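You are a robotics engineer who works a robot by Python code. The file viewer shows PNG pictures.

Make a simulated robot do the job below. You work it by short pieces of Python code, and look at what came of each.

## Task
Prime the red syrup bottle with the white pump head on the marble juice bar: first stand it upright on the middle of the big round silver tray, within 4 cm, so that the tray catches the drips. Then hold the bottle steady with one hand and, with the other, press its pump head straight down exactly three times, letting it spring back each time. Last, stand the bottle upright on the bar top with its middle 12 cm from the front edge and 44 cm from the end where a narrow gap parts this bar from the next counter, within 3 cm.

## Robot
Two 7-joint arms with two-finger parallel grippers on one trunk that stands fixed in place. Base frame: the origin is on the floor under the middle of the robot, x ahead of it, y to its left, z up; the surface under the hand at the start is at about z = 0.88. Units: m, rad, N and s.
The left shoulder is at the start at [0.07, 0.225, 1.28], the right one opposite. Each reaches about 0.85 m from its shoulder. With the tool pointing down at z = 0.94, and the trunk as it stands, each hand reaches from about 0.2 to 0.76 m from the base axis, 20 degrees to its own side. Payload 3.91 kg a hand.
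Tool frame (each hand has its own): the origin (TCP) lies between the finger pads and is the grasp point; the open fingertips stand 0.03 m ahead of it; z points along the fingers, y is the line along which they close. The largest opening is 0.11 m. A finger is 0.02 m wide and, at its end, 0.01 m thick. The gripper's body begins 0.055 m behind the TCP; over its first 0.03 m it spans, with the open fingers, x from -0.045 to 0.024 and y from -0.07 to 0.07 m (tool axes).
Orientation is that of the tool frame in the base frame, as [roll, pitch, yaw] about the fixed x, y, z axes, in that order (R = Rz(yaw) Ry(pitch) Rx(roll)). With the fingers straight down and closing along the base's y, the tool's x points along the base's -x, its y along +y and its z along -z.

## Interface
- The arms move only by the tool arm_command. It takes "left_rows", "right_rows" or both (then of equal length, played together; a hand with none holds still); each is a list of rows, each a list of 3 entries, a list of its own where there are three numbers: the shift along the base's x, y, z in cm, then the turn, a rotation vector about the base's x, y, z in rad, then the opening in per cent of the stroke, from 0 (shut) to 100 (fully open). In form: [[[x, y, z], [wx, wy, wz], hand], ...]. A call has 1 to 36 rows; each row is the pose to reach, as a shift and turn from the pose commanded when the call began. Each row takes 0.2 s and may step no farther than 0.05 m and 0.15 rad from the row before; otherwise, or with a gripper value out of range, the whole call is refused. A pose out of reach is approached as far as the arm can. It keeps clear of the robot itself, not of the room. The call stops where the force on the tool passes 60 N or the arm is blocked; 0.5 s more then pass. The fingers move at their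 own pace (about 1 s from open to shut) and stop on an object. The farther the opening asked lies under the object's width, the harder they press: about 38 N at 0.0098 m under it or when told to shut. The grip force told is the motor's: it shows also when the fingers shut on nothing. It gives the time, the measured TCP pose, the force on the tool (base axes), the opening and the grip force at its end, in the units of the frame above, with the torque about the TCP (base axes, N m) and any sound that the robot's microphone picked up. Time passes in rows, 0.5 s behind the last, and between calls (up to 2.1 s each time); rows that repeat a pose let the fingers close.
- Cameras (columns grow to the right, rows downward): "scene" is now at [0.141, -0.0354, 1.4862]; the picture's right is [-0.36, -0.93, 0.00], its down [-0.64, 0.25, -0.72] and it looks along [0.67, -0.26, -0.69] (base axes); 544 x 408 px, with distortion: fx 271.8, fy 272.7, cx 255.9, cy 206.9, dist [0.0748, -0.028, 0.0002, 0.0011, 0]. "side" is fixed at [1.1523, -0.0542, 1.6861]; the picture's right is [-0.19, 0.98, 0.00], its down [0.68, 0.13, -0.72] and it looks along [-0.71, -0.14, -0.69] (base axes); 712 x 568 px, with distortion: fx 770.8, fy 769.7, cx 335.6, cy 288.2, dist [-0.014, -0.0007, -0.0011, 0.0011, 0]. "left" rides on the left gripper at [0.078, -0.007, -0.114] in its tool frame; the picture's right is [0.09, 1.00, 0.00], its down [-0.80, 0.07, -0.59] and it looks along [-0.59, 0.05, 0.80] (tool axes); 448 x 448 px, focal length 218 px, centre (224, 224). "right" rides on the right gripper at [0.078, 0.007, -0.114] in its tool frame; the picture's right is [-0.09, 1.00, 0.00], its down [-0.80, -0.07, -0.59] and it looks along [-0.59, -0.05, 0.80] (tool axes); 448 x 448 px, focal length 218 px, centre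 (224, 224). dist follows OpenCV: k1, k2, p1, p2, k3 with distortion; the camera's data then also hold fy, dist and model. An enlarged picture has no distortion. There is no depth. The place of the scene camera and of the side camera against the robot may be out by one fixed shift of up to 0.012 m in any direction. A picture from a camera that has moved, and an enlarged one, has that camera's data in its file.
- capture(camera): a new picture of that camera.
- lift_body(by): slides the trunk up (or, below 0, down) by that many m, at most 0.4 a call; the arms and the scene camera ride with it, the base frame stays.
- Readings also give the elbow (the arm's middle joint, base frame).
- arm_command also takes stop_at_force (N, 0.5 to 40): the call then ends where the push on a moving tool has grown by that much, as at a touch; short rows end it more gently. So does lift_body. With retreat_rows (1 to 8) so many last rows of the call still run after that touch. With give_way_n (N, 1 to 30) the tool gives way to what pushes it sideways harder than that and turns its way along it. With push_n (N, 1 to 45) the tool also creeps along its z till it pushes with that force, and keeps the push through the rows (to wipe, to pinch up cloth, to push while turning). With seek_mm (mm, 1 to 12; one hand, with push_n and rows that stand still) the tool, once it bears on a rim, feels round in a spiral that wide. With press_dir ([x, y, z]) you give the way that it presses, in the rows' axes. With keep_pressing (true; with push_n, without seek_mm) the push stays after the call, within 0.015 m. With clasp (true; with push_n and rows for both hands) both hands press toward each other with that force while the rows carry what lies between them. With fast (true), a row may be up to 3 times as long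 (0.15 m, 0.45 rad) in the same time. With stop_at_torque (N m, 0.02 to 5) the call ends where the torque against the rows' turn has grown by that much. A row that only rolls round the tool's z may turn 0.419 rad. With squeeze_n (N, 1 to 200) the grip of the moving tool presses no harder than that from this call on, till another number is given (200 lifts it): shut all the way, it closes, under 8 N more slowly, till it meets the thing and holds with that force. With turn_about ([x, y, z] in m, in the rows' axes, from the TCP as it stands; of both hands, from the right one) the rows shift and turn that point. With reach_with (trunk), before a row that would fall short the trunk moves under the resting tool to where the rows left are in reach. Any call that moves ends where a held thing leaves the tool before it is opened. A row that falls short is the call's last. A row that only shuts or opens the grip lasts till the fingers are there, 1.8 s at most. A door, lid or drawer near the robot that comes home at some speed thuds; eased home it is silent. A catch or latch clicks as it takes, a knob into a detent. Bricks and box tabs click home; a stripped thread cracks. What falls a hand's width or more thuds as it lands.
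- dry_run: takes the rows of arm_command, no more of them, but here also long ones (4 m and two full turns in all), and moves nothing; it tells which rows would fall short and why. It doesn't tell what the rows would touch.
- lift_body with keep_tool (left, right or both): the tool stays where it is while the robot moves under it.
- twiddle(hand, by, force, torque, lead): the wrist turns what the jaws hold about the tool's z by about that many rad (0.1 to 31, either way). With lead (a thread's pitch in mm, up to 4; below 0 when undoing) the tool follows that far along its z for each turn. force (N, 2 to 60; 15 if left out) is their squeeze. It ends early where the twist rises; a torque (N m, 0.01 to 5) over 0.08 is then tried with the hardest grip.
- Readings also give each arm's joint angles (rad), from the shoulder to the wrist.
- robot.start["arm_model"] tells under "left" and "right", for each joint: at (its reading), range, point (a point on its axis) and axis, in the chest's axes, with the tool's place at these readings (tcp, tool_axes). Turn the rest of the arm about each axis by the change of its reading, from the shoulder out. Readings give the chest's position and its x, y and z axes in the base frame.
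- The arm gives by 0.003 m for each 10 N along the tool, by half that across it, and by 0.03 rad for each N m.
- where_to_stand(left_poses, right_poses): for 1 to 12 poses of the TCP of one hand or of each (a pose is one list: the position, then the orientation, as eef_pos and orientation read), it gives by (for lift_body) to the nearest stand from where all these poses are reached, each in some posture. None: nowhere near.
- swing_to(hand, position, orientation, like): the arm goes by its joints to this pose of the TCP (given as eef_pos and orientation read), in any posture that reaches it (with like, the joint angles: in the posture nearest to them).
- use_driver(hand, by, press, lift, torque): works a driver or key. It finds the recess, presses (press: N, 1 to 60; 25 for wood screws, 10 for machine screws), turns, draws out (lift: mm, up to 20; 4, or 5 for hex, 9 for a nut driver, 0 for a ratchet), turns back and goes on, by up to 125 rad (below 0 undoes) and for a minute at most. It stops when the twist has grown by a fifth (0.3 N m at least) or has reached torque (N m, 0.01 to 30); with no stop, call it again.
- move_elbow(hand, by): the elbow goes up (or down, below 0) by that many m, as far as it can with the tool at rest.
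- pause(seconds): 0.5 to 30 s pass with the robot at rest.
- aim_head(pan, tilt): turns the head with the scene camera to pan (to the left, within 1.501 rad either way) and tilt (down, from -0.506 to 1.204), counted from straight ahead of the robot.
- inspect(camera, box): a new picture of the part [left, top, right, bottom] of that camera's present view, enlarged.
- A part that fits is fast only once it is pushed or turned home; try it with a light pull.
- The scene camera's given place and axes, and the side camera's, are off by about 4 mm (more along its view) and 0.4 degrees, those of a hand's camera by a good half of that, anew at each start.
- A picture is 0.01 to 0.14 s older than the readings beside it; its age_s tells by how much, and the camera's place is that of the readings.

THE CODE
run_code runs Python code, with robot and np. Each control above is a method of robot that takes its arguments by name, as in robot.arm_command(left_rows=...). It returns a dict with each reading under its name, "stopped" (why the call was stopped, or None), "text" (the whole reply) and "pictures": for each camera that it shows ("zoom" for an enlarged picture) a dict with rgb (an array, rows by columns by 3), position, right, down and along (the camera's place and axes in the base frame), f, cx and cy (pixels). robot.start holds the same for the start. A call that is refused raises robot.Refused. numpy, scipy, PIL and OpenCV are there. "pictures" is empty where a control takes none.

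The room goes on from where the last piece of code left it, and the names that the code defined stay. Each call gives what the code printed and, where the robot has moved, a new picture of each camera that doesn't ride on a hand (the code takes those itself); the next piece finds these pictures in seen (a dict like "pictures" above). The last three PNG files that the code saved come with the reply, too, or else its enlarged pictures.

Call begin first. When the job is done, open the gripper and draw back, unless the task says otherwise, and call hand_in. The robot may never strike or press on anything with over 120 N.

Request:
begin()

```text
The code runs in /workdir/runs/start0.
time_s: 0.0
left_eef_pos: [0.4954, 0.0318, 1.2901]
left_orientation: [3.139, -0.001, -3.141]
left_force: [-0.1, 0.0, 0.3]
left_torque: [0.02, 0.0, 0.01]
left_opening: 0.1098
left_finger_force: 0.0
left_joint angles: [2.524, 0.037, -2.154, 1.285, -1.461, 1.042, 2.578]
left_elbow: [0.2525, 0.2192, 1.5165]
right_eef_pos: [0.408, -0.325, 1.2936]
right_orientation: [3.14, 0.001, -3.141]
right_force: [0.1, 0.8, 0.4]
right_torque: [0.04, 0.03, -0.01]
right_opening: 0.1098
right_finger_force: 0.1
right_joint angles: [-0.075, 2.555, 0.377, 1.822, -1.422, 0.991, 2.145]
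right_elbow: [0.1076, -0.3872, 1.534]
trunk travel left (down, up): [-0.775, 0.165]
chest position: [0.0044, -0.0024, 1.2793]
chest axes: [[1.0, 0.0004, -0.0036], [-0.0004, 1.0, 0.0013], [0.0036, -0.0013, 1.0]]
head pan, tilt: [-0.374, 0.761]
at 0 s; pictures: scene, side
```

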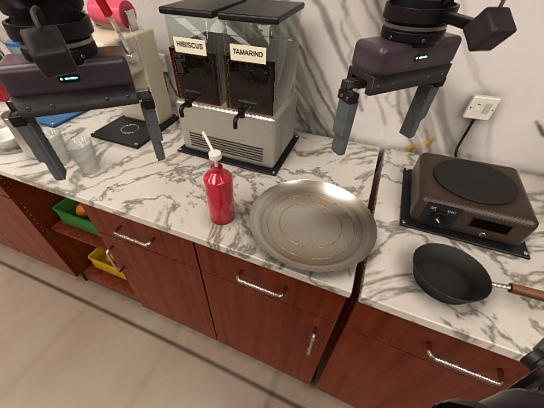

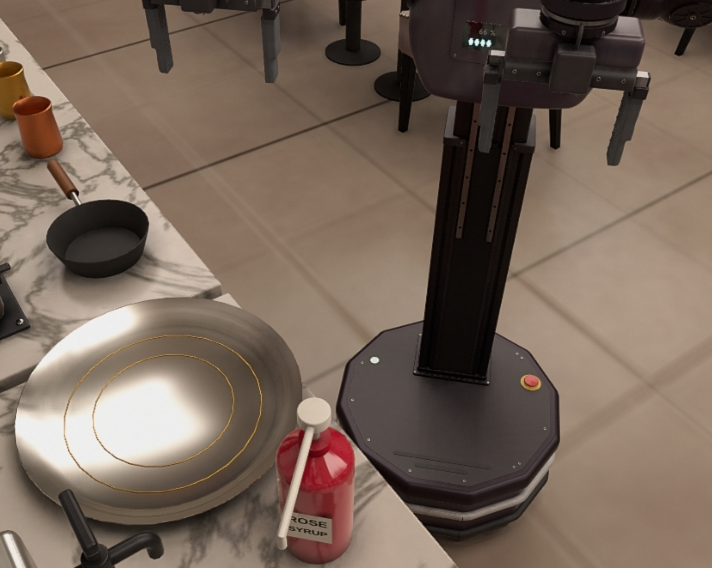

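```python
from PIL import Image
import json
print({k:(v if k not in('pictures','arm_model','text') else '...') for k,v in robot.start.items()})
print(robot.start['arm_model'])
for k,p in robot.start['pictures'].items():
    print(k,{a:b for a,b in p.items() if a!='rgb'})
def save(p,name,scale=1):
    im=Image.fromarray(np.asarray(p['rgb']).astype('uint8'))
    if scale!=1: im=im.resize((int(im.width*scale),int(im.height*scale)),Image.LANCZOS)
    im.save(name)
L=robot.capture(camera='left'); R=robot.capture(camera='right')
print(L['pictures'].keys())
save(L['pictures']['left'],'l.png',2); save(R['pictures']['right'],'r.png',2)
z=robot.inspect(camera='scene',box=[170,110,400,290])
save(z['pictures']['zoom'],'z.png')
print({a:b for a,b in z['pictures']['zoom'].items() if a!='rgb'},z['pictures']['zoom']['rgb'].shape)
print({a:b for a,b in L['pictures']['left'].items() if a!='rgb'})
```

```text
{'stopped': None, 'text': '...', 'time_s': 0.0, 'left_eef_pos': [0.4954, 0.0318, 1.2901], 'left_orientation': [3.139, -0.001, -3.141], 'left_force': [-0.1, 0.0, 0.3], 'left_torque': [0.02, 0.0, 0.01], 'left_opening': 0.1098, 'left_finger_force': 0.0, 'left_joint angles': [2.524, 0.037, -2.154, 1.285, -1.461, 1.042, 2.578], 'left_elbow': [0.2525, 0.2192, 1.5165], 'right_eef_pos': [0.408, -0.325, 1.2936], 'right_orientation': [3.14, 0.001, -3.141], 'right_force': [0.1, 0.8, 0.4], 'right_torque': [0.04, 0.03, -0.01], 'right_opening': 0.1098, 'right_finger_force': 0.1, 'right_joint angles': [-0.075, 2.555, 0.377, 1.822, -1.422, 0.991, 2.145], 'right_elbow': [0.1076, -0.3872, 1.534], 'trunk travel left (down, up)': [-0.775, 0.165], 'chest position': [0.0044, -0.0024, 1.2793], 'chest axes': [[1.0, 0.0004, -0.0036], [-0.0004, 1.0, 0.0013], [0.0036, -0.0013, 1.0]], 'head pan, tilt': [-0.374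, 0.761], 'pictures': '...', 'arm_model': '...'}
{'left': {'at': [2.52305, 0.03578, -2.15391, 1.28474, -1.46136, 1.04161, 2.57855], 'range': [[-1.15192, 2.96706], [-0.40143, 2.56563], [-2.56563, 2.56563], [0.03491, 2.51327], [-1.46608, 1.46608], [-2.00713, 2.00713], [-3.00197, 3.00197]], 'point': [[0.0655, 0.1567, 0.0002], [0.0655, 0.2267, 0.0001], [0.1173, 0.23, 0.0736], [0.2478, 0.2211, 0.2392], [0.4302, 0.0012, 0.2422], [0.4852, 0.0357, 0.2047], [0.4856, 0.0357, 0.1497]], 'axis': [[0.0, -1.0, 0.0013], [-0.8168, 0.0008, 0.5769], [-0.5765, -0.0369, -0.8162], [0.6705, 0.5496, -0.4984], [-0.4214, -0.2709, -0.8655], [-0.5338, 0.8456, -0.0047], [-0.0064, 0.0016, 1.0]], 'slides': [False, False, False, False, False, False, False], 'tcp': [0.4864, 0.0354, 0.0147], 'tool_axes': [[-1.0, -0.0002, -0.0064], [-0.0002, 1.0, -0.0016], [0.0064, -0.0016, -1.0]]}, 'right': {'at': [-0.07487, 2.55551, 0.37629, 1.82177, -1.42279, 0.9917, 2.14501], 'range': [[-1.15192, 2.96706], [-0.40143, 2.56563], [-2.56563, 2.56563], [0.03491, 2.51327], [-1.46608, 1.46608], [-2.00713, 2.00713], [-3.00197, 3.00197]], 'point': [[0.0655, -0.1533, 0.0006], [0.0655, -0.2233, 0.0007], [0.0708, -0.273, 0.0756], [0.1021, -0.3828, 0.2529], [0.3639, -0.2684, 0.2484], [0.3983, -0.3211, 0.2076], [0.3986, -0.3211, 0.1526]], 'axis': [[0.0, -1.0, 0.0013], [-0.9975, 0.0001, 0.0713], [0.0594, -0.5521, 0.8317], [-0.3298, 0.7755, 0.5383], [0.2916, -0.4587, 0.8394], [0.8394, 0.5435, 0.0053], [0.0069, -0.0009, -1.0]], 'slides': [False, False, False, False, False, False, False], 'tcp': [0.3996, -0.3212, 0.0176], 'tool_axes': [[-1.0, -0.0003, -0.0069], [-0.0003, 1.0, -0.0009], [0.0069, -0.0009, -1.0]]}}
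scene {'position': array([ 0.141 , -0.0354,  1.4862]), 'right': array([-3.646e-01, -9.312e-01,  1.000e-04]), 'down': array([-0.6446,  0.2524, -0.7216]), 'along': array([ 0.6719, -0.2631, -0.6923]), 'f': 271.8, 'cx': 255.9, 'cy': 206.9, 'fy': 272.7, 'dist': array([ 0.0748, -0.028 ,  0.0002,  0.0011,  0.    ]), 'model': 'radial', 'age_s': 0.025}
right {'position': array([ 0.3328, -0.3172,  1.4077]), 'right': array([0.0868, 0.9962, 0.0015]), 'down': array([ 0.8018, -0.0707,  0.5935]), 'along': array([ 0.5914, -0.0503, -0.8048]), 'f': 218.4, 'cx': 224.0, 'cy': 224.0, 'age_s': 0.023}
left {'position': array([0.4182, 0.0256, 1.4037]), 'right': array([-8.95e-02,  9.96e-01,  9.00e-04]), 'down': array([0.8017, 0.0714, 0.5935]), 'along': array([ 0.5911,  0.0538, -0.8049]), 'f': 218.4, 'cx': 224.0, 'cy': 224.0, 'age_s': 0.03}
side {'position': array([ 1.1523, -0.0542,  1.6861]), 'right': array([-0.189,  0.982,  0.   ]), 'down': array([ 0.6771,  0.1303, -0.7243]), 'along': array([-0.7113, -0.1369, -0.6895]), 'f': 770.8, 'cx': 335.6, 'cy': 288.2, 'fy': 769.7, 'dist': array([-0.014 , -0.0007, -0.0011,  0.0011,  0.    ]), 'model': 'radial', 'age_s': 0.064}
dict_keys(['left'])
{'position': array([ 0.141 , -0.0354,  1.4862]), 'right': array([-3.646e-01, -9.312e-01,  1.000e-04]), 'down': array([-0.6446,  0.2524, -0.7216]), 'along': array([ 0.6719, -0.2631, -0.6923]), 'f': 625.9, 'cx': 207.5, 'cy': 220.1, 'age_s': 0.025} (410, 544, 3)
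{'position': array([0.4182, 0.0256, 1.4037]), 'right': array([-8.95e-02,  9.96e-01,  9.00e-04]), 'down': array([0.8017, 0.0714, 0.5935]), 'along': array([ 0.5911,  0.0538, -0.8049]), 'f': 218.4, 'cx': 224.0, 'cy': 224.0, 'age_s': 0.03}
at 0 s; pictures: l.png, r.png, z.png
```

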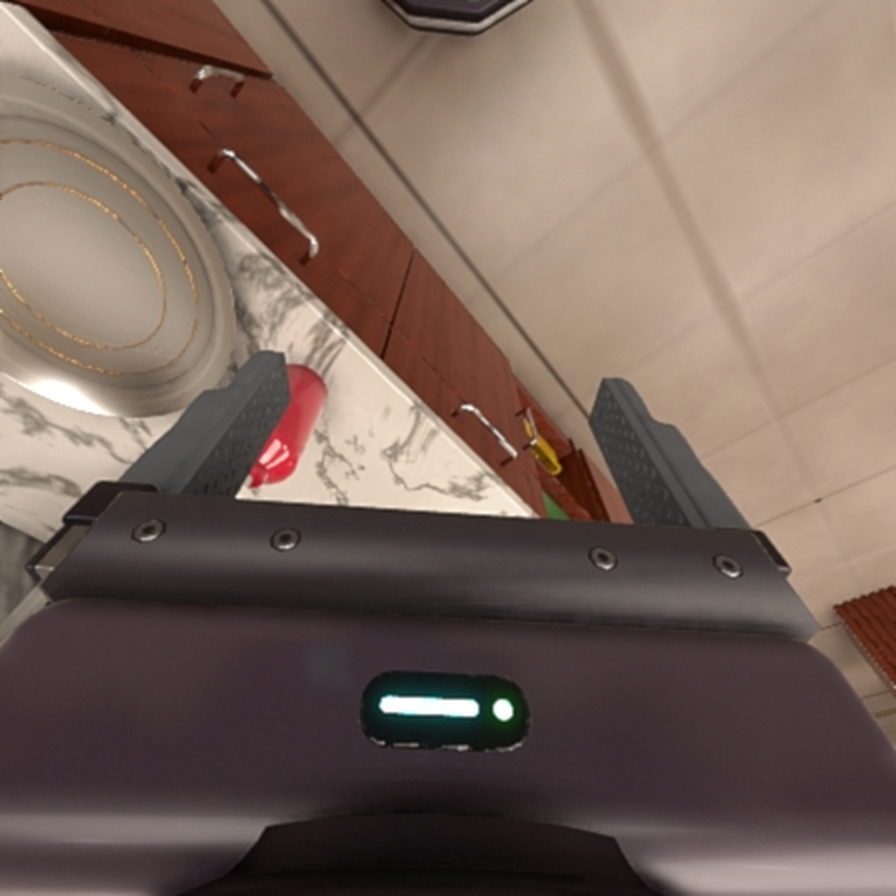

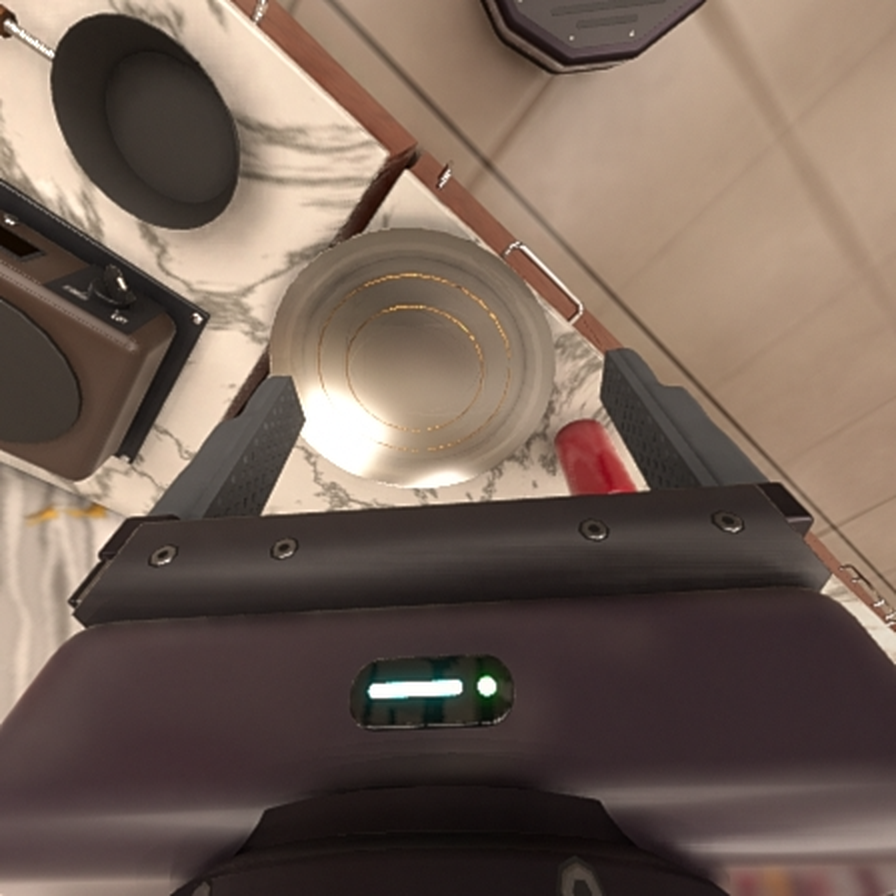

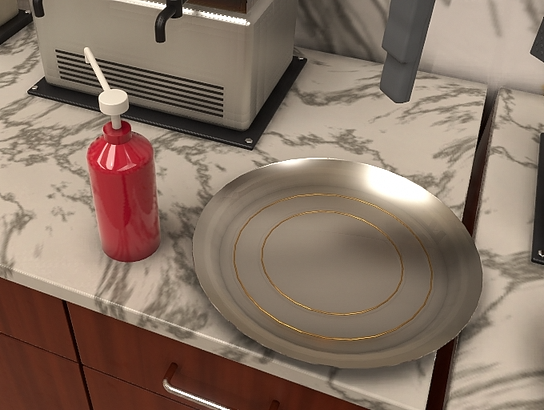

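```python
import cv2
def ray(p,u,v):
    fy=p.get('fy',p['f'])
    if 'dist' in p and p['dist'] is not None:
        K=np.array([[p['f'],0,p['cx']],[0,fy,p['cy']],[0,0,1.]])
        x,y=cv2.undistortPoints(np.array([[[u,v]]],float),K,np.array(p['dist'],float))[0,0]
    else: x,y=(u-p['cx'])/p['f'],(v-p['cy'])/fy
    d=x*np.array(p['right'])+y*np.array(p['down'])+np.array(p['along'])
    return np.array(p['position'],float),d/np.linalg.norm(d)
def onz(p,u,v,z):
    o,d=ray(p,u,v); return o+d*(z-o[2])/d[2]
def proj(p,X):
    X=np.array(X,float)-p['position']
    c=np.array([X@p['right'],X@p['down'],X@p['along']])
    fy=p.get('fy',p['f'])
    if 'dist' in p and p['dist'] is not None:
        K=np.array([[p['f'],0,p['cx']],[0,fy,p['cy']],[0,0,1.]])
        return cv2.projectPoints(c[None],np.zeros(3),np.zeros(3),K,np.array(p['dist'],float))[0][0,0]
    return np.array([p['cx']+p['f']*c[0]/c[2],p['cy']+fy*c[1]/c[2]])
def tri(*obs):
    A=np.zeros((3,3));b=np.zeros(3);rs=[]
    for p,u,v in obs:
        o,d=ray(p,u,v);M=np.eye(3)-np.outer(d,d);A+=M;b+=M@o;rs.append((o,M))
    X=np.linalg.solve(A,b)
    return X,[round(float(np.linalg.norm(M@(X-o))),4) for o,M in rs]
np.set_printoptions(precision=4,suppress=True)
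def zoom(cam,box,name,scale=2):
    z=robot.inspect(camera=cam,box=box)['pictures']['zoom']
    save(z,name,scale); return z
zA=zoom('scene',[170,120,280,230],'a.png')
zB=zoom('side',[230,385,410,568],'b.png')
zC=zoom('side',[0,260,340,540],'c.png')
for z in (zA,zB,zC): print(z['rgb'].shape,z['f'],z['cx'],z['cy'])
```

```text
(410, 544, 3) 1022.1 387.3 323.1
(571, 712, 3) 2388.4 404.9 -300.8
(571, 712, 3) 1559.7 693.2 57.1
at 0 s; pictures: a.png, b.png, c.png
```

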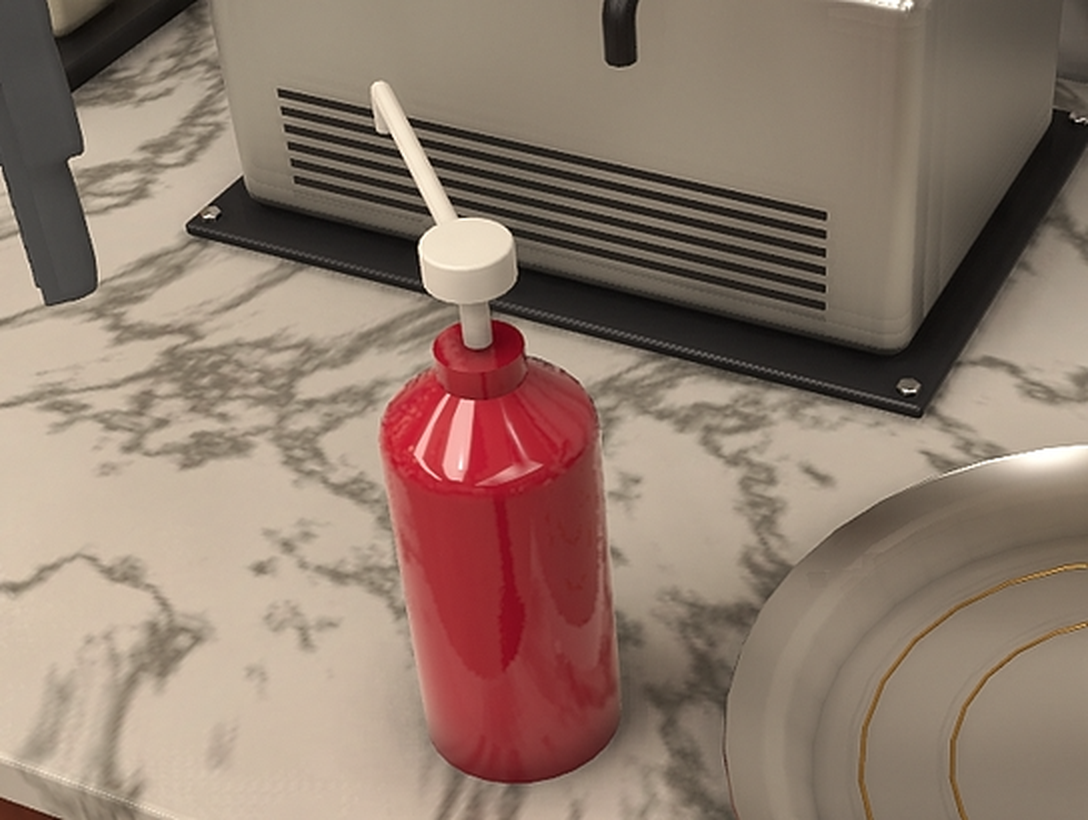

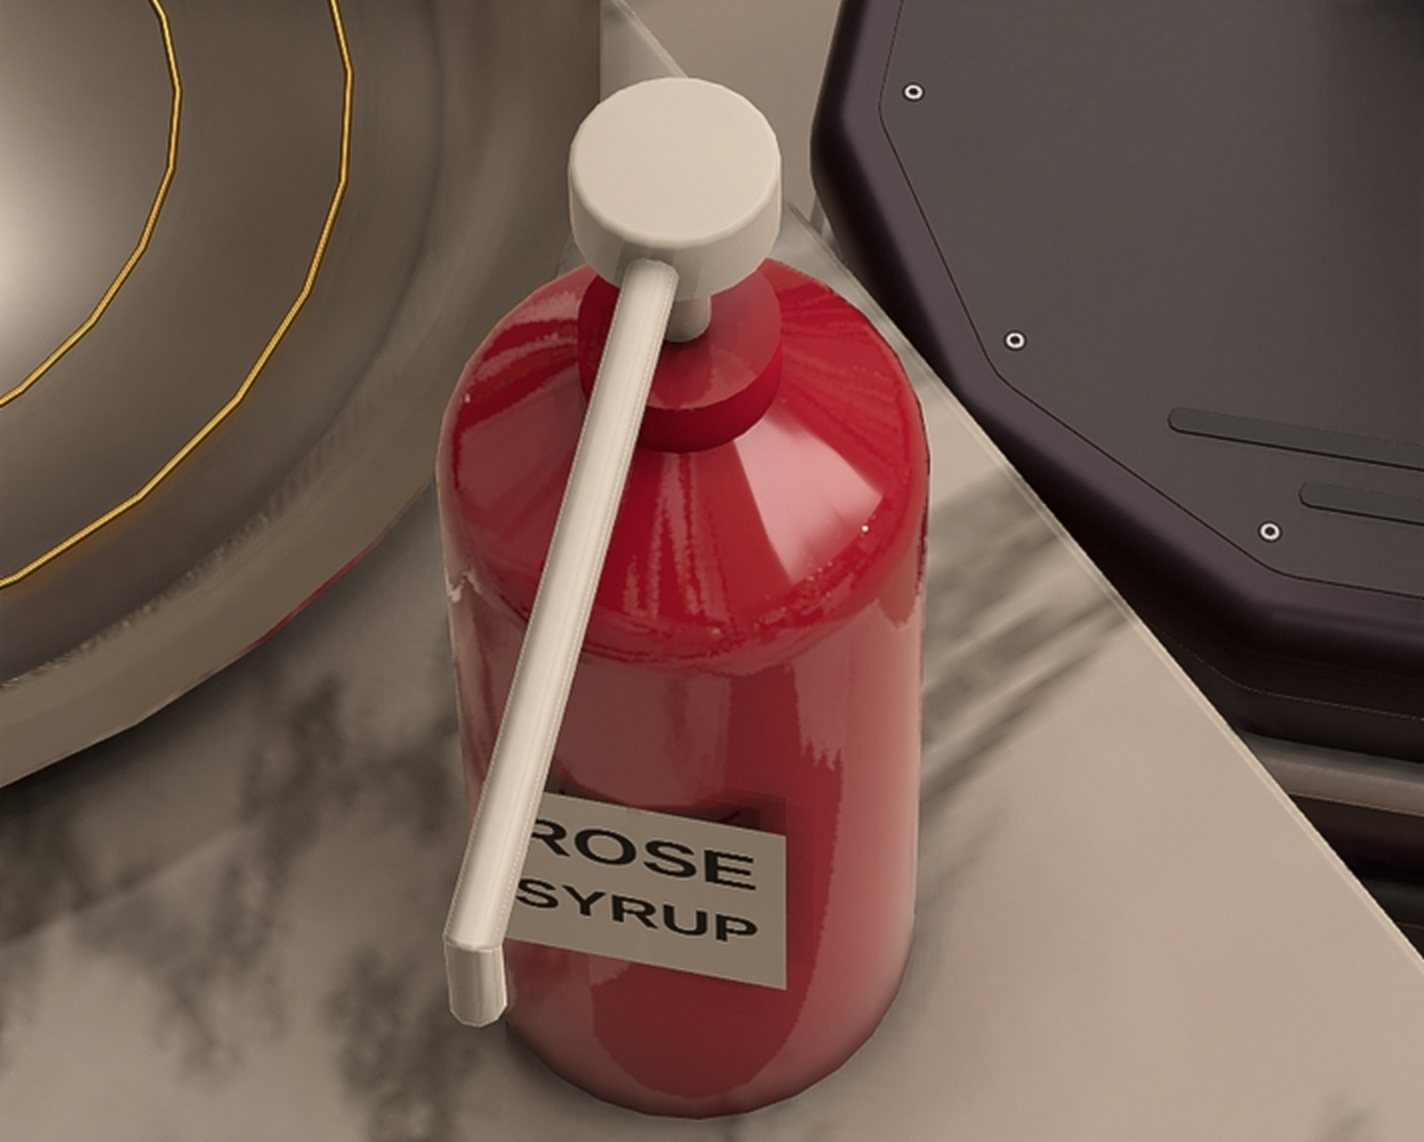

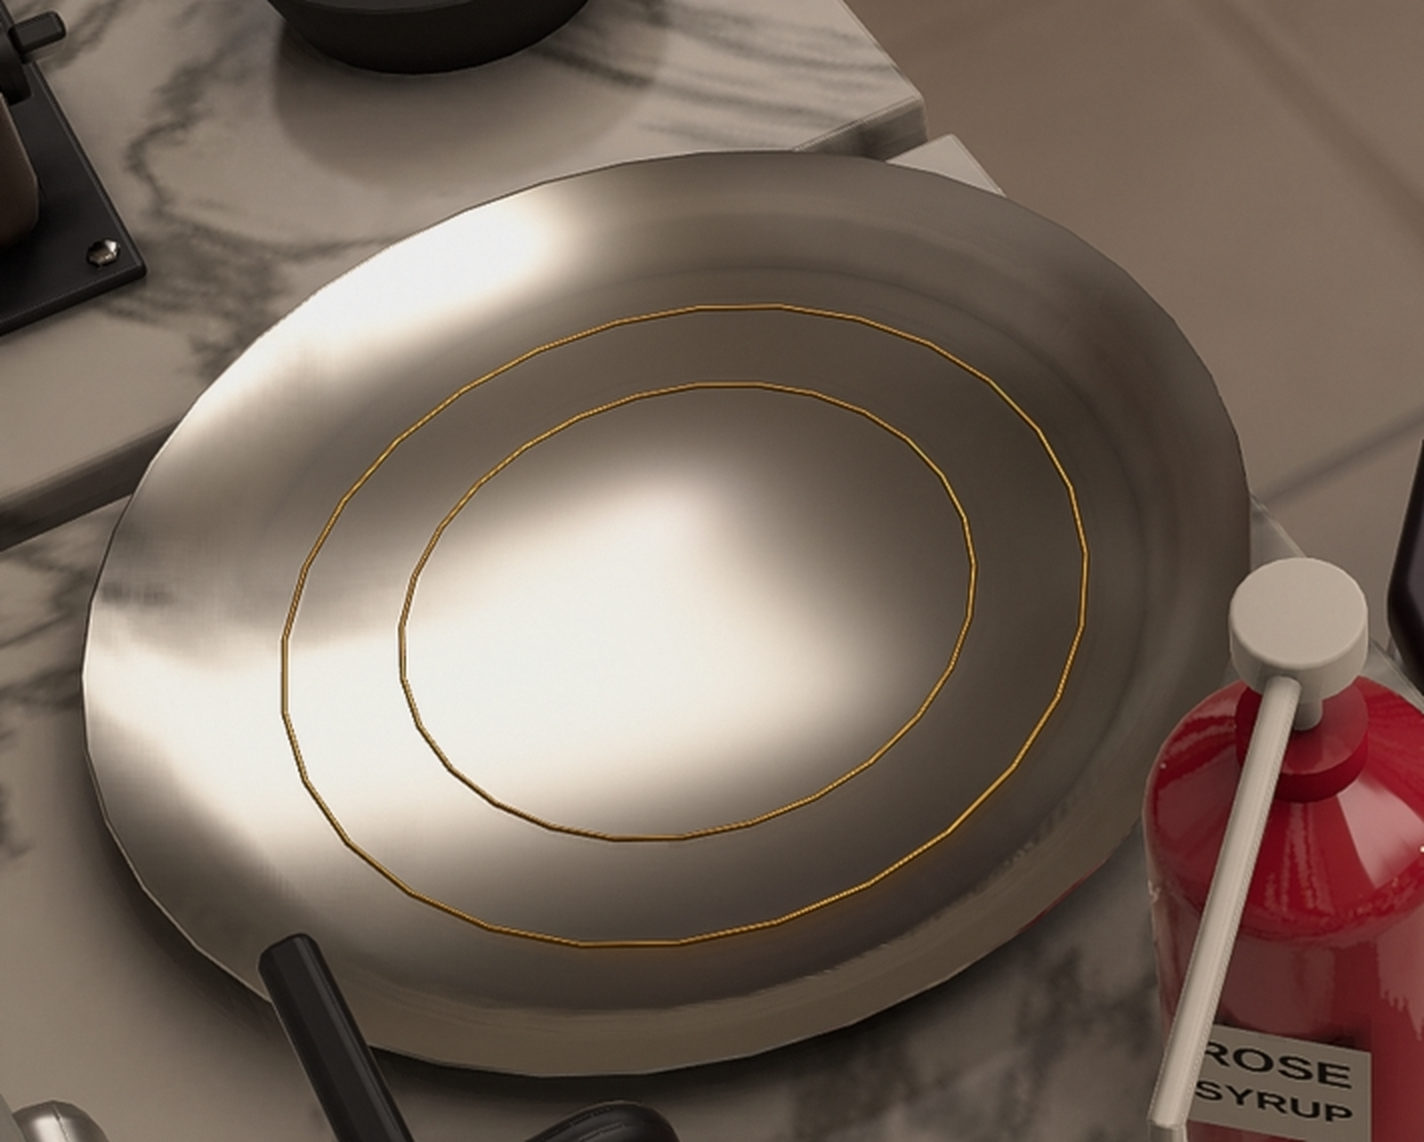

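```python
print('head top',tri((zA,467/2,243/2),(zB,675/2,160/2)))
print('spout bend',tri((zA,380/2,87/2),(zB,473/2,940/2)))
print('spout tip',tri((zA,383/2,130/2),(zB,478/2,1012/2)))
print('neck top',tri((zA,478/2,343/2),(zB,682/2,325/2)))
S0=robot.start['pictures']
zD=zoom('scene',[240,165,400,305],'d.png')
zE=zoom('scene',[320,240,400,320],'e.png')
zF=zoom('scene',[0,130,260,330],'f.png')
```

```text
head top (array([ 0.725 , -0.1553,  1.1104]), [0.0018, 0.0018])
spout bend (array([ 0.8505, -0.1553,  1.1043]), [0.0022, 0.0022])
spout tip (array([ 0.8512, -0.1548,  1.0861]), [0.0028, 0.0028])
neck top (array([ 0.7255, -0.1549,  1.0695]), [0.0017, 0.0017])
at 0 s; pictures: d.png, e.png, f.png
```

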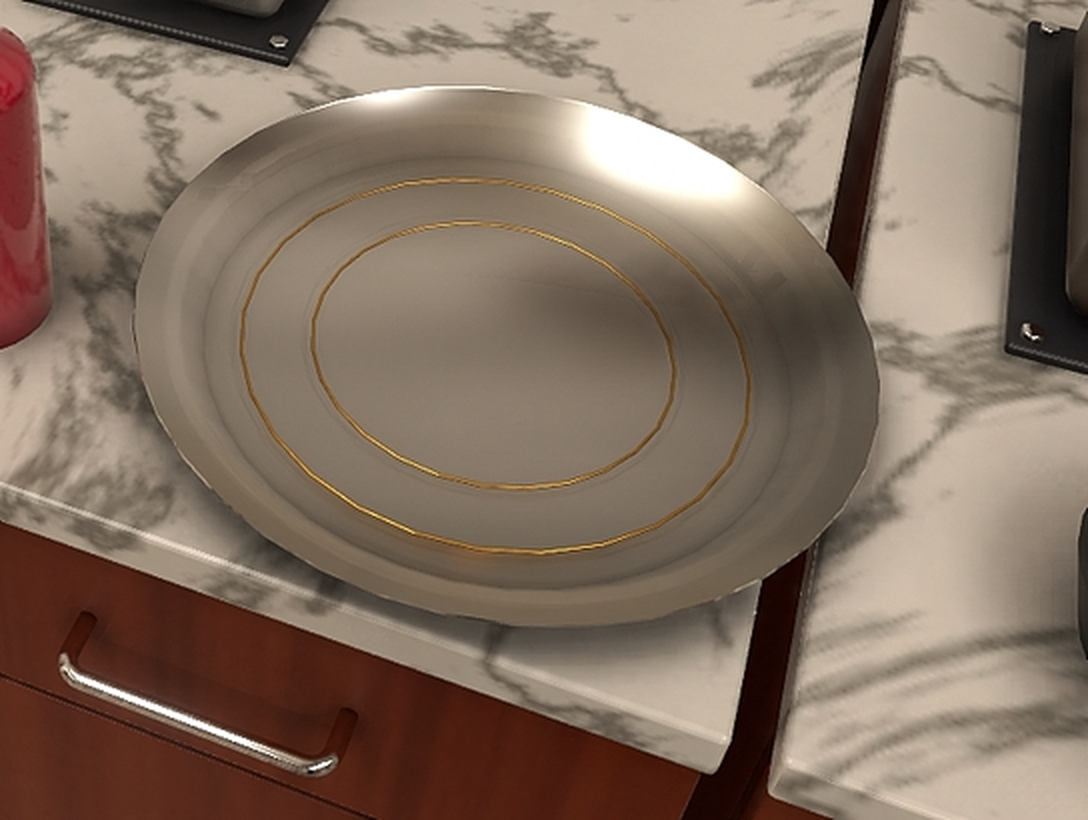

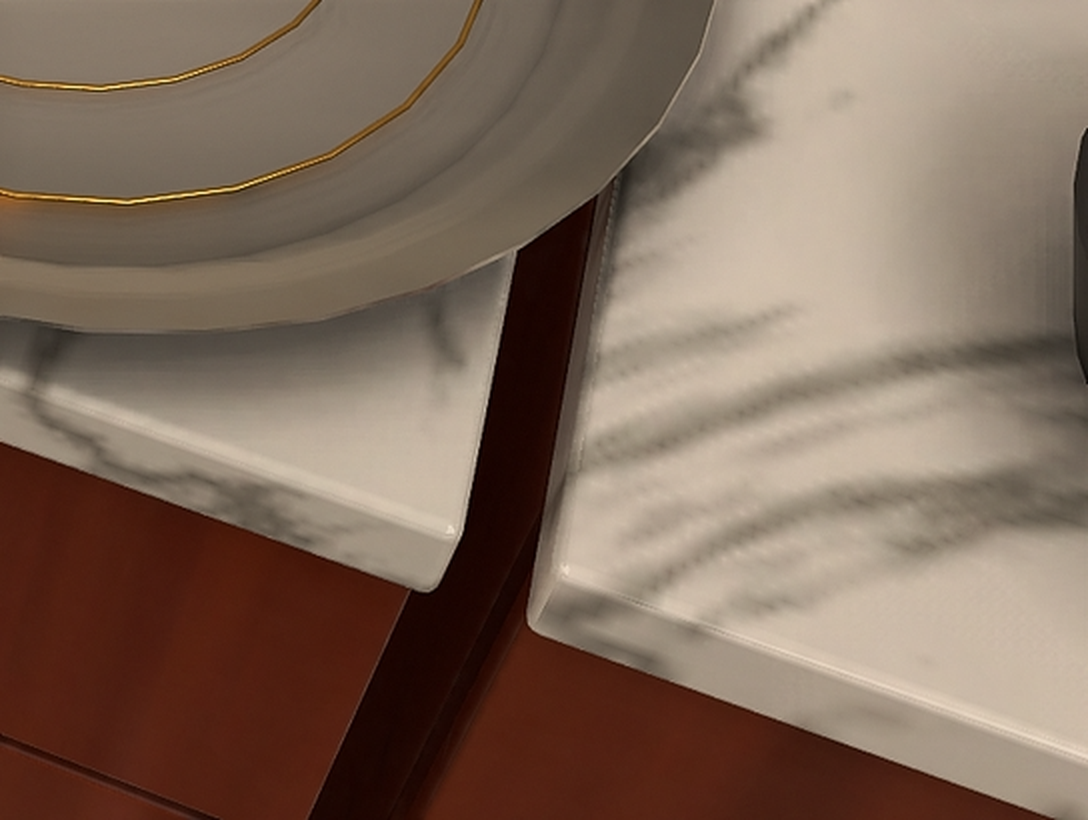

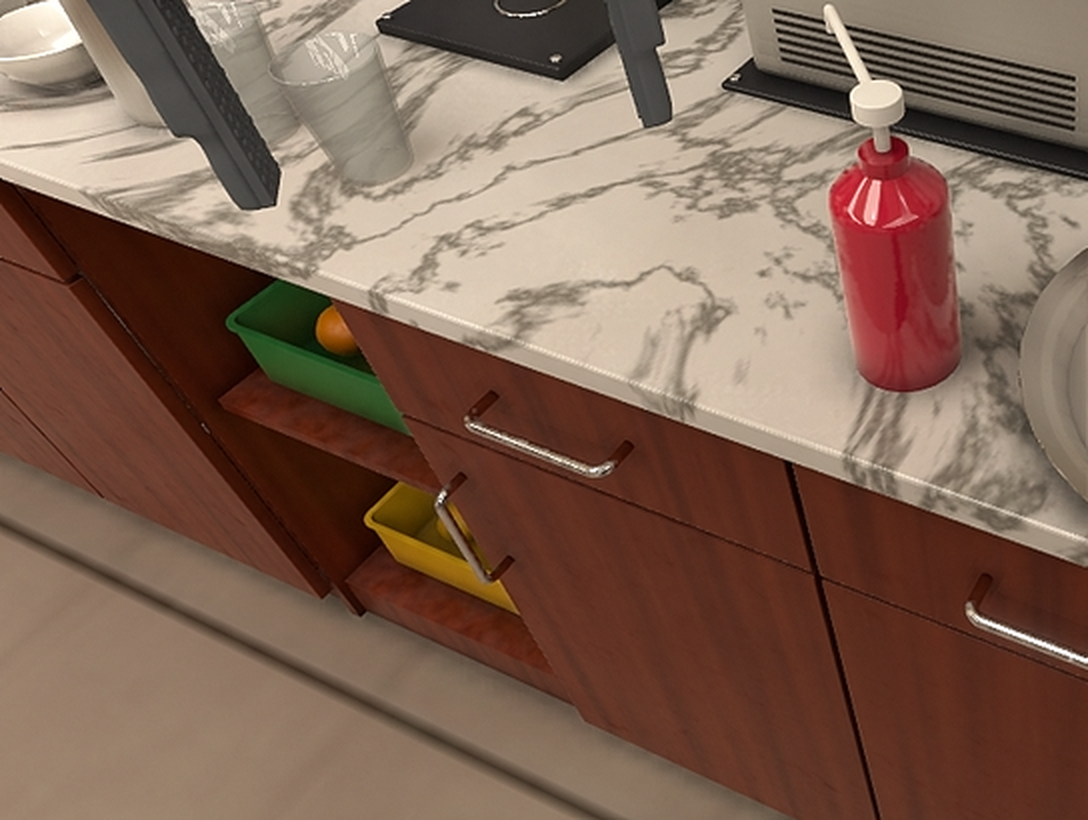

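```python
from scipy.optimize import least_squares
print('corner',tri((zE,457/2,533/2),(zC,953/2,137/2)), tri((zE,457/2,533/2),(zC,953/2,137/2),(R['pictures']['right'],406/2,169/2)))
print('corner next',tri((zE,563/2,571/2),(zC,921/2,98/2)))
def fitc(P):
    P=np.array(P)[:,:2];A=np.c_[2*P,np.ones(len(P))];s=np.linalg.lstsq(A,(P**2).sum(1),rcond=None)[0]
    r=np.sqrt(s[2]+s[0]**2+s[1]**2);return s[:2],round(r,4),round(np.std(np.linalg.norm(P-s[:2],axis=1)),4)
ringC=[(401,640),(413,580),(480,485),(580,418),(697,385),(810,392),(908,440),(965,515),(973,570),(952,665),(870,762),(752,823),(615,838),(495,803),(418,722)]
ringD=[(313,330),(330,277),(400,233),(480,223),(575,247),(650,305),(675,375),(645,445),(560,485),(470,485),(380,445),(325,380)]
rimC=[(83,690),(120,520),(215,388),(390,248),(620,163),(790,150),(1000,195),(1130,280),(1210,380),(1250,500),(1030,925),(850,1025),(640,1075),(440,1060),(150,890)]
rimD=[(134,330),(185,187),(330,100),(450,86),(620,112),(760,185),(850,285),(880,400),(840,515),(760,580),(570,627),(400,605),(260,535),(170,430)]
for z in (0.87,0.88,0.89,0.9,0.91,0.92):
    print(z,fitc([onz(zC,u/2,v/2,z) for u,v in ringC]),fitc([onz(zD,u/2,v/2,z) for u,v in ringD]))
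    print('   rim',fitc([onz(zC,u/2,v/2,z) for u,v in rimC]),fitc([onz(zD,u/2,v/2,z) for u,v in rimD]))
z=0.88
print('front',[onz(zF,u/2,v/2,z) for u,v in [(0,160),(370,292),(700,408),(1088,541)]],onz(zD,0,487/2,z),onz(zE,457/2,533/2,z))
print('front side',[onz(zB,u/2,v/2,z) for u,v in [(620,0),(1424,960)]],onz(zC,953/2,137/2,z))
print('end',[onz(zD,u/2,v/2,z) for u,v in [(872,0),(828,250),(762,582)]], [onz(zC,u/2,v/2,z) for u,v in [(0,552),(130,497),(890,161)]])
print('bottom',fitc([onz(zA,u/2,v/2,z) for u,v in [(432,742),(460,770),(520,782),(575,770),(610,742),(620,712)]]),fitc([onz(zB,u/2,v/2,z) for u,v in [(520,1040),(590,1095),(700,1118),(810,1090),(880,1025),(910,960)]]))
```

```text
corner (array([ 0.3694, -0.3679,  0.8864]), [0.0002, 0.0002]) (array([ 0.3673, -0.3655,  0.8869]), [0.0025, 0.0031, 0.0051])
corner next (array([ 0.3524, -0.385 ,  0.887 ]), [0.0003, 0.0003])
0.87 (array([ 0.5776, -0.396 ]), np.float64(0.0923), np.float64(0.0003)) (array([ 0.6096, -0.397 ]), np.float64(0.0933), np.float64(0.0007))
   rim (array([ 0.5607, -0.4059]), np.float64(0.1894), np.float64(0.001)) (array([ 0.6291, -0.412 ]), np.float64(0.1941), np.float64(0.0009))
0.88 (array([ 0.5847, -0.3918]), np.float64(0.0911), np.float64(0.0003)) (array([ 0.602 , -0.3911]), np.float64(0.0917), np.float64(0.0007))
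   rim (array([ 0.568 , -0.4016]), np.float64(0.187), np.float64(0.001)) (array([ 0.6212, -0.4059]), np.float64(0.191), np.float64(0.0009))
0.89 (array([ 0.5917, -0.3876]), np.float64(0.09), np.float64(0.0003)) (array([ 0.5944, -0.3852]), np.float64(0.0902), np.float64(0.0007))
   rim (array([ 0.5752, -0.3973]), np.float64(0.1847), np.float64(0.001)) (array([ 0.6133, -0.3998]), np.float64(0.1878), np.float64(0.0009))
0.9 (array([ 0.5987, -0.3834]), np.float64(0.0889), np.float64(0.0003)) (array([ 0.5868, -0.3794]), np.float64(0.0887), np.float64(0.0007))
   rim (array([ 0.5825, -0.393 ]), np.float64(0.1824), np.float64(0.0009)) (array([ 0.6054, -0.3937]), np.float64(0.1847), np.float64(0.0009))
0.91 (array([ 0.6058, -0.3792]), np.float64(0.0877), np.float64(0.0003)) (array([ 0.5792, -0.3735]), np.float64(0.0872), np.float64(0.0007))
   rim (array([ 0.5897, -0.3887]), np.float64(0.1801), np.float64(0.0009)) (array([ 0.5974, -0.3875]), np.float64(0.1815), np.float64(0.0009))
0.92 (array([ 0.6128, -0.3751]), np.float64(0.0866), np.float64(0.0003)) (array([ 0.5716, -0.3676]), np.float64(0.0857), np.float64(0.0007))
   rim (array([ 0.597 , -0.3844]), np.float64(0.1778), np.float64(0.0009)) (array([ 0.5895, -0.3814]), np.float64(0.1784), np.float64(0.0009))
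front [array([1.2657, 0.5429, 0.88  ]), array([0.951 , 0.2239, 0.88  ]), array([ 0.7316, -0.0005,  0.88  ]), array([ 0.5256, -0.2146,  0.88  ])] [ 0.6065 -0.13    0.88  ] [ 0.3719 -0.3716  0.88  ]
front side [array([ 0.5137, -0.2189,  0.88  ]), array([ 0.7048, -0.0264,  0.88  ])] [ 0.3633 -0.3702  0.88  ]
end [array([ 0.7789, -0.7718,  0.88  ]), array([ 0.5968, -0.5961,  0.88  ]), array([ 0.4313, -0.432 ,  0.88  ])] [array([ 0.61  , -0.6197,  0.88  ]), array([ 0.5806, -0.589 ,  0.88  ]), array([ 0.3799, -0.3894,  0.88  ])]
bottom (array([ 0.7307, -0.1549]), np.float64(0.04), np.float64(0.0003)) (array([ 0.7203, -0.1584]), np.float64(0.0402), np.float64(0.0001))
at 0 s; pictures: none, as the robot has not moved
```

```python
from scipy.spatial.transform import Rotation as Ro
AM=robot.start['arm_model']
def fk(h,q,full=False):
    m=AM[h];T=np.eye(4);pts=[]
    for i in range(7):
        a=np.array(m['axis'][i]);a=a/np.linalg.norm(a);p=np.array(m['point'][i])
        pts.append((T@np.r_[p,1])[:3])
        Rr=Ro.from_rotvec(a*(q[i]-m['at'][i])).as_matrix();M=np.eye(4);M[:3,:3]=Rr;M[:3,3]=p-Rr@p;T=T@M
    pos=(T@np.r_[m['tcp'],1])[:3];Rt=T[:3,:3]@np.array(m['tool_axes']).T
    return (pos,Rt,pts) if full else (pos,Rt)
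def toolR(yaw,pitchdown,flip=False):
    # z along heading yaw, pitched down; x (camera side) up unless flip
    z=np.array([np.cos(yaw)*np.cos(pitchdown),np.sin(yaw)*np.cos(pitchdown),-np.sin(pitchdown)])
    y=np.array([np.sin(yaw),-np.cos(yaw),0.])
    if flip:y=-y
    return np.c_[np.cross(y,z),y,z]
def rpy(Rm): return Ro.from_matrix(Rm).as_euler('xyz').tolist()
print(toolR(0,0), toolR(0,np.pi/2,True))
B0=np.array([0.7255,-0.155]);TC=np.array([0.593,-0.386])
for h in ('left','right'):
  for yaw in ([-30,-40,-50,-60] if h=='left' else [-20,0,20,45]):
    for pd in (0,15,30):
      out=[]
      for P in (B0,TC):
        pose=[*P,0.98]+rpy(toolR(np.radians(yaw),np.radians(pd)))
        try:
            r=robot.where_to_stand(**{h+'_poses':[pose]}); out.append(r['text'][:110])
        except robot.Refused as e: out.append(str(e))
      print(h,yaw,pd,out)
```

```text
[[ 0.  0.  1.]
 [ 0. -1.  0.]
 [ 1.  0. -0.]] [[-1. -0.  0.]
 [-0.  1.  0.]
 [-0. -0. -1.]]
solution.py:74: UserWarning: Gimbal lock detected. Setting third angle to zero since it is not possible to uniquely determine all angles.
left -30 0 ['by: -0.3', 'by: None']
left -30 15 ['by: -0.2', 'by: None']
left -30 30 ['by: -0.2', 'by: None']
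left -40 0 ['by: -0.3', 'by: None']
left -40 15 ['by: -0.2', 'by: None']
left -40 30 ['by: -0.2', 'by: None']
left -50 0 ['by: -0.3', 'by: None']
left -50 15 ['by: -0.2', 'by: None']
left -50 30 ['by: -0.2', 'by: None']
left -60 0 ['by: -0.3', 'by: -0.3']
left -60 15 ['by: -0.2', 'by: None']
left -60 30 ['by: -0.2', 'by: None']
right -20 0 ['by: -0.2', 'by: 0.0']
right -20 15 ['by: -0.1', 'by: 0.0']
right -20 30 ['by: -0.1', 'by: 0.0']
right 0 0 ['by: -0.1', 'by: 0.0']
right 0 15 ['by: -0.1', 'by: 0.0']
right 0 30 ['by: -0.1', 'by: 0.0']
right 20 0 ['by: -0.1', 'by: 0.0']
right 20 15 ['by: -0.1', 'by: 0.0']
right 20 30 ['by: -0.1', 'by: 0.0']
right 45 0 ['by: -0.3', 'by: -0.1']
right 45 15 ['by: -0.2', 'by: -0.1']
right 45 30 ['by: -0.2', 'by: 0.0']
at 0 s; pictures: scene, side
```

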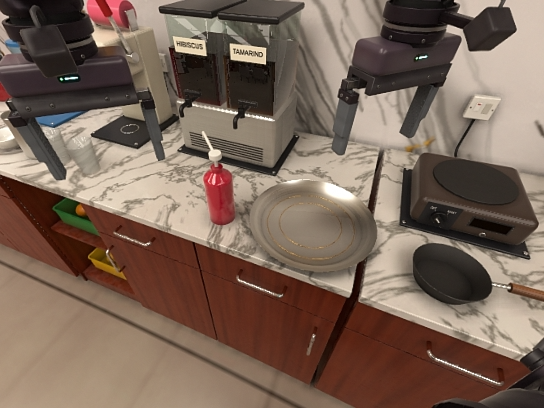

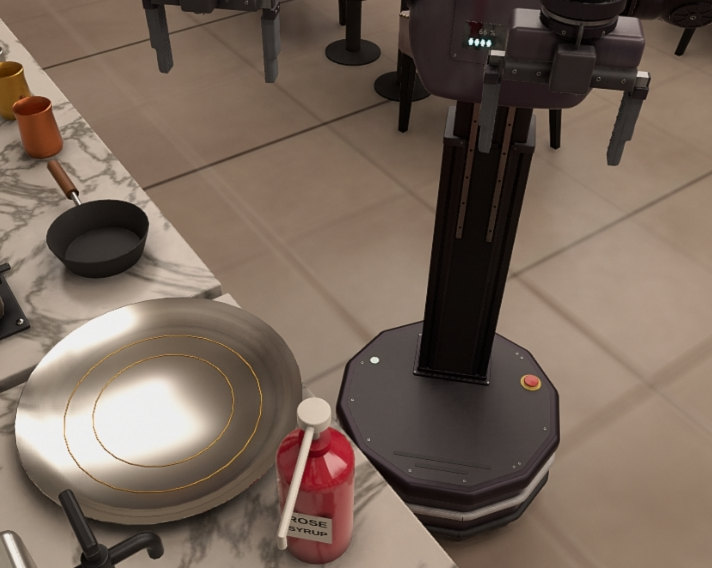

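```python
import warnings; warnings.filterwarnings('ignore')
CH=np.array([0.0044,-0.0024,1.2793]);CA=np.array(robot.start['chest axes']).T
def fkb(h,q,dz=0,full=False):
    p,Rm,pts=fk(h,q,True)
    c=CH+[0,0,dz]
    if full: return c+CA@p,CA@Rm,[c+CA@x for x in pts]
    return c+CA@p,CA@Rm
for h in AM: print(fkb(h,robot.start[h+'_joint angles'])[0],robot.start[h+'_eef_pos'])
rng=np.random.default_rng(0)
def ik(h,P,Rm,dz=0,n=8,q0=None,mar=0.03):
    lo,hi=np.array(AM[h]['range']).T;lo=lo+mar;hi=hi-mar
    res=[]
    for i in range(n):
        x0=np.clip(q0,lo+1e-4,hi-1e-4) if (q0 is not None and i==0) else rng.uniform(lo,hi)
        def f(q):
            p,R_=fkb(h,q,dz); return np.r_[p-P,0.3*Ro.from_matrix(R_@Rm.T).as_rotvec()]
        s=least_squares(f,x0,bounds=(lo,hi),max_nfev=60)
        res.append((np.linalg.norm(s.fun),s.x))
    res.sort(key=lambda a:a[0]);return res
import time;t=time.time()
# max reach toward the tray
lo,hi=np.array(AM['left']['range']).T
sh=CH+[0.0655,0.2267,0]
best=0
from scipy.optimize import minimize
for i in range(6):
    s=minimize(lambda q:-np.linalg.norm(fkb('left',q)[0]-sh),rng.uniform(lo,hi),bounds=list(zip(lo,hi)))
    print(-s.fun,s.x)
print(np.linalg.norm(TC-sh[:2]),time.time()-t)
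for yaw in (-40,-50,-60,-70):
  for pd in (0,15,30):
    r=ik('left',np.r_[TC,1.12],toolR(np.radians(yaw),np.radians(pd)),dz=-0.12,n=3)
    print(yaw,pd,round(r[0][0],4),r[0][1])
print(time.time()-t)
```

```text
[0.4909 0.0334 1.2928] [0.4954, 0.0318, 1.2901]
[ 0.4044 -0.3233  1.295 ] [0.408, -0.325, 1.2936]
0.8514461679840891 [ 2.9671  0.1657 -0.0993  0.1225  0.0005 -0.0548  0.6301]
0.8514461162861049 [ 2.9671  0.1612 -0.1048  0.1225 -0.0002 -0.055  -2.7996]
0.8514461124501723 [ 2.9671  0.1651 -0.1148  0.1224 -0.0003 -0.0548 -2.8244]
0.8514732111242908 [ 0.5138  2.5656  1.2721  0.1222 -0.0004 -0.0551  2.8894]
0.8514749208008308 [ 0.5645  2.5656  0.5975  0.1222  0.0005 -0.0546  0.1481]
0.8514687636579422 [ 0.4639  2.5656  2.0293  0.1219 -0.0001 -0.0543 -1.0698]
0.8038032719515392 1.6823947429656982
-40 0 0.0153 [ 1.4785 -0.3714 -1.6069  0.9595  0.0969 -0.6142 -1.6534]
-40 15 0.2588 [ 1.7161 -0.3714  2.5356  0.0649  0.9261 -0.1636  0.6116]
-40 30 0.3086 [-1.1219  2.5356  1.3423  2.0084 -0.3357 -0.2504 -0.9841]
-50 0 0.0014 [ 1.4714 -0.3714 -1.5897  0.8857  0.0782 -0.3807 -1.6597]
-50 15 0.0097 [ 1.5983 -0.3714 -1.4968  0.881  -0.33   -0.3673 -1.4924]
-50 30 0.1699 [ 0.6143 -0.3714 -0.9079  1.5308  0.2674 -0.997   2.972 ]
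-60 0 0.0007 [ 1.6225 -0.3659 -1.8406  0.8295  0.1457 -0.1571 -1.3385]
-60 15 0.0033 [ 1.6355 -0.3714 -1.5579  0.7998 -0.3009 -0.1052 -1.4901]
-60 30 0.1793 [ 0.5794 -0.3714 -0.8377  1.5136  0.0639 -0.9236  2.972 ]
-70 0 0.1625 [ 0.5119 -0.3696 -0.6721  1.3557 -0.296  -0.2792  2.9717]
-70 15 0.0049 [ 1.6637 -0.3714 -1.6364  0.7186 -0.2417  0.1615 -1.4767]
-70 30 0.0304 [ 1.8278 -0.3714 -1.7257  0.7469 -0.44    0.2566 -1.3155]
19.087282180786133
at 0 s; pictures: none, as the robot has not moved
```

```python
zT=zoom('scene',[160,70,310,180],'t.png'); zU=zoom('side',[0,450,200,568],'u.png')
def cyl(p,u,v,c,r):
    o,d=ray(p,u,v);a=d[:2]@d[:2];b=2*(o[:2]-c)@d[:2];cc=(o[:2]-c)@(o[:2]-c)-r*r
    t=(-b-np.sqrt(b*b-4*a*cc))/(2*a);return o+t*d
print('shoulder',cyl(zA,485/2,492/2,B0,0.04),'head bottom',cyl(zA,470/2,304/2,B0,0.0175),'head r',np.linalg.norm(onz(zB,570/2,165/2,1.11)-onz(zB,780/2,160/2,1.11))/2)
for yaw in (-55,-60,-65):
  for pd in (0,8):
    for off in (0,0.015):
      P=TC+off*np.array([-0.5,0.866])
      lp=[[*P,z]+rpy(toolR(np.radians(yaw),np.radians(pd))) for z in (1.0,1.05)]
      print(yaw,pd,off,robot.where_to_stand(left_poses=lp)['text'][:40], robot.where_to_stand(left_poses=lp,right_poses=[[*P,z,np.pi,0,np.pi] for z in (1.11,1.17)])['text'][:40])
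```

```text
shoulder [ 0.6878 -0.1418  1.0345] head bottom [ 0.7091 -0.1489  1.097 ] head r 0.01572163829255656
-55 0 0 by: None by: None
-55 0 0.015 by: -0.2 by: None
-55 8 0 by: None by: None
-55 8 0.015 by: -0.2 by: None
-60 0 0 by: -0.2 by: None
-60 0 0.015 by: -0.2 by: None
-60 8 0 by: -0.2 by: None
-60 8 0.015 by: -0.2 by: -0.1
-65 0 0 by: -0.3 by: None
-65 0 0.015 by: -0.2 by: None
-65 8 0 by: -0.2 by: None
-65 8 0.015 by: -0.2 by: None
at 0 s; pictures: scene, side, t.png, u.png
```

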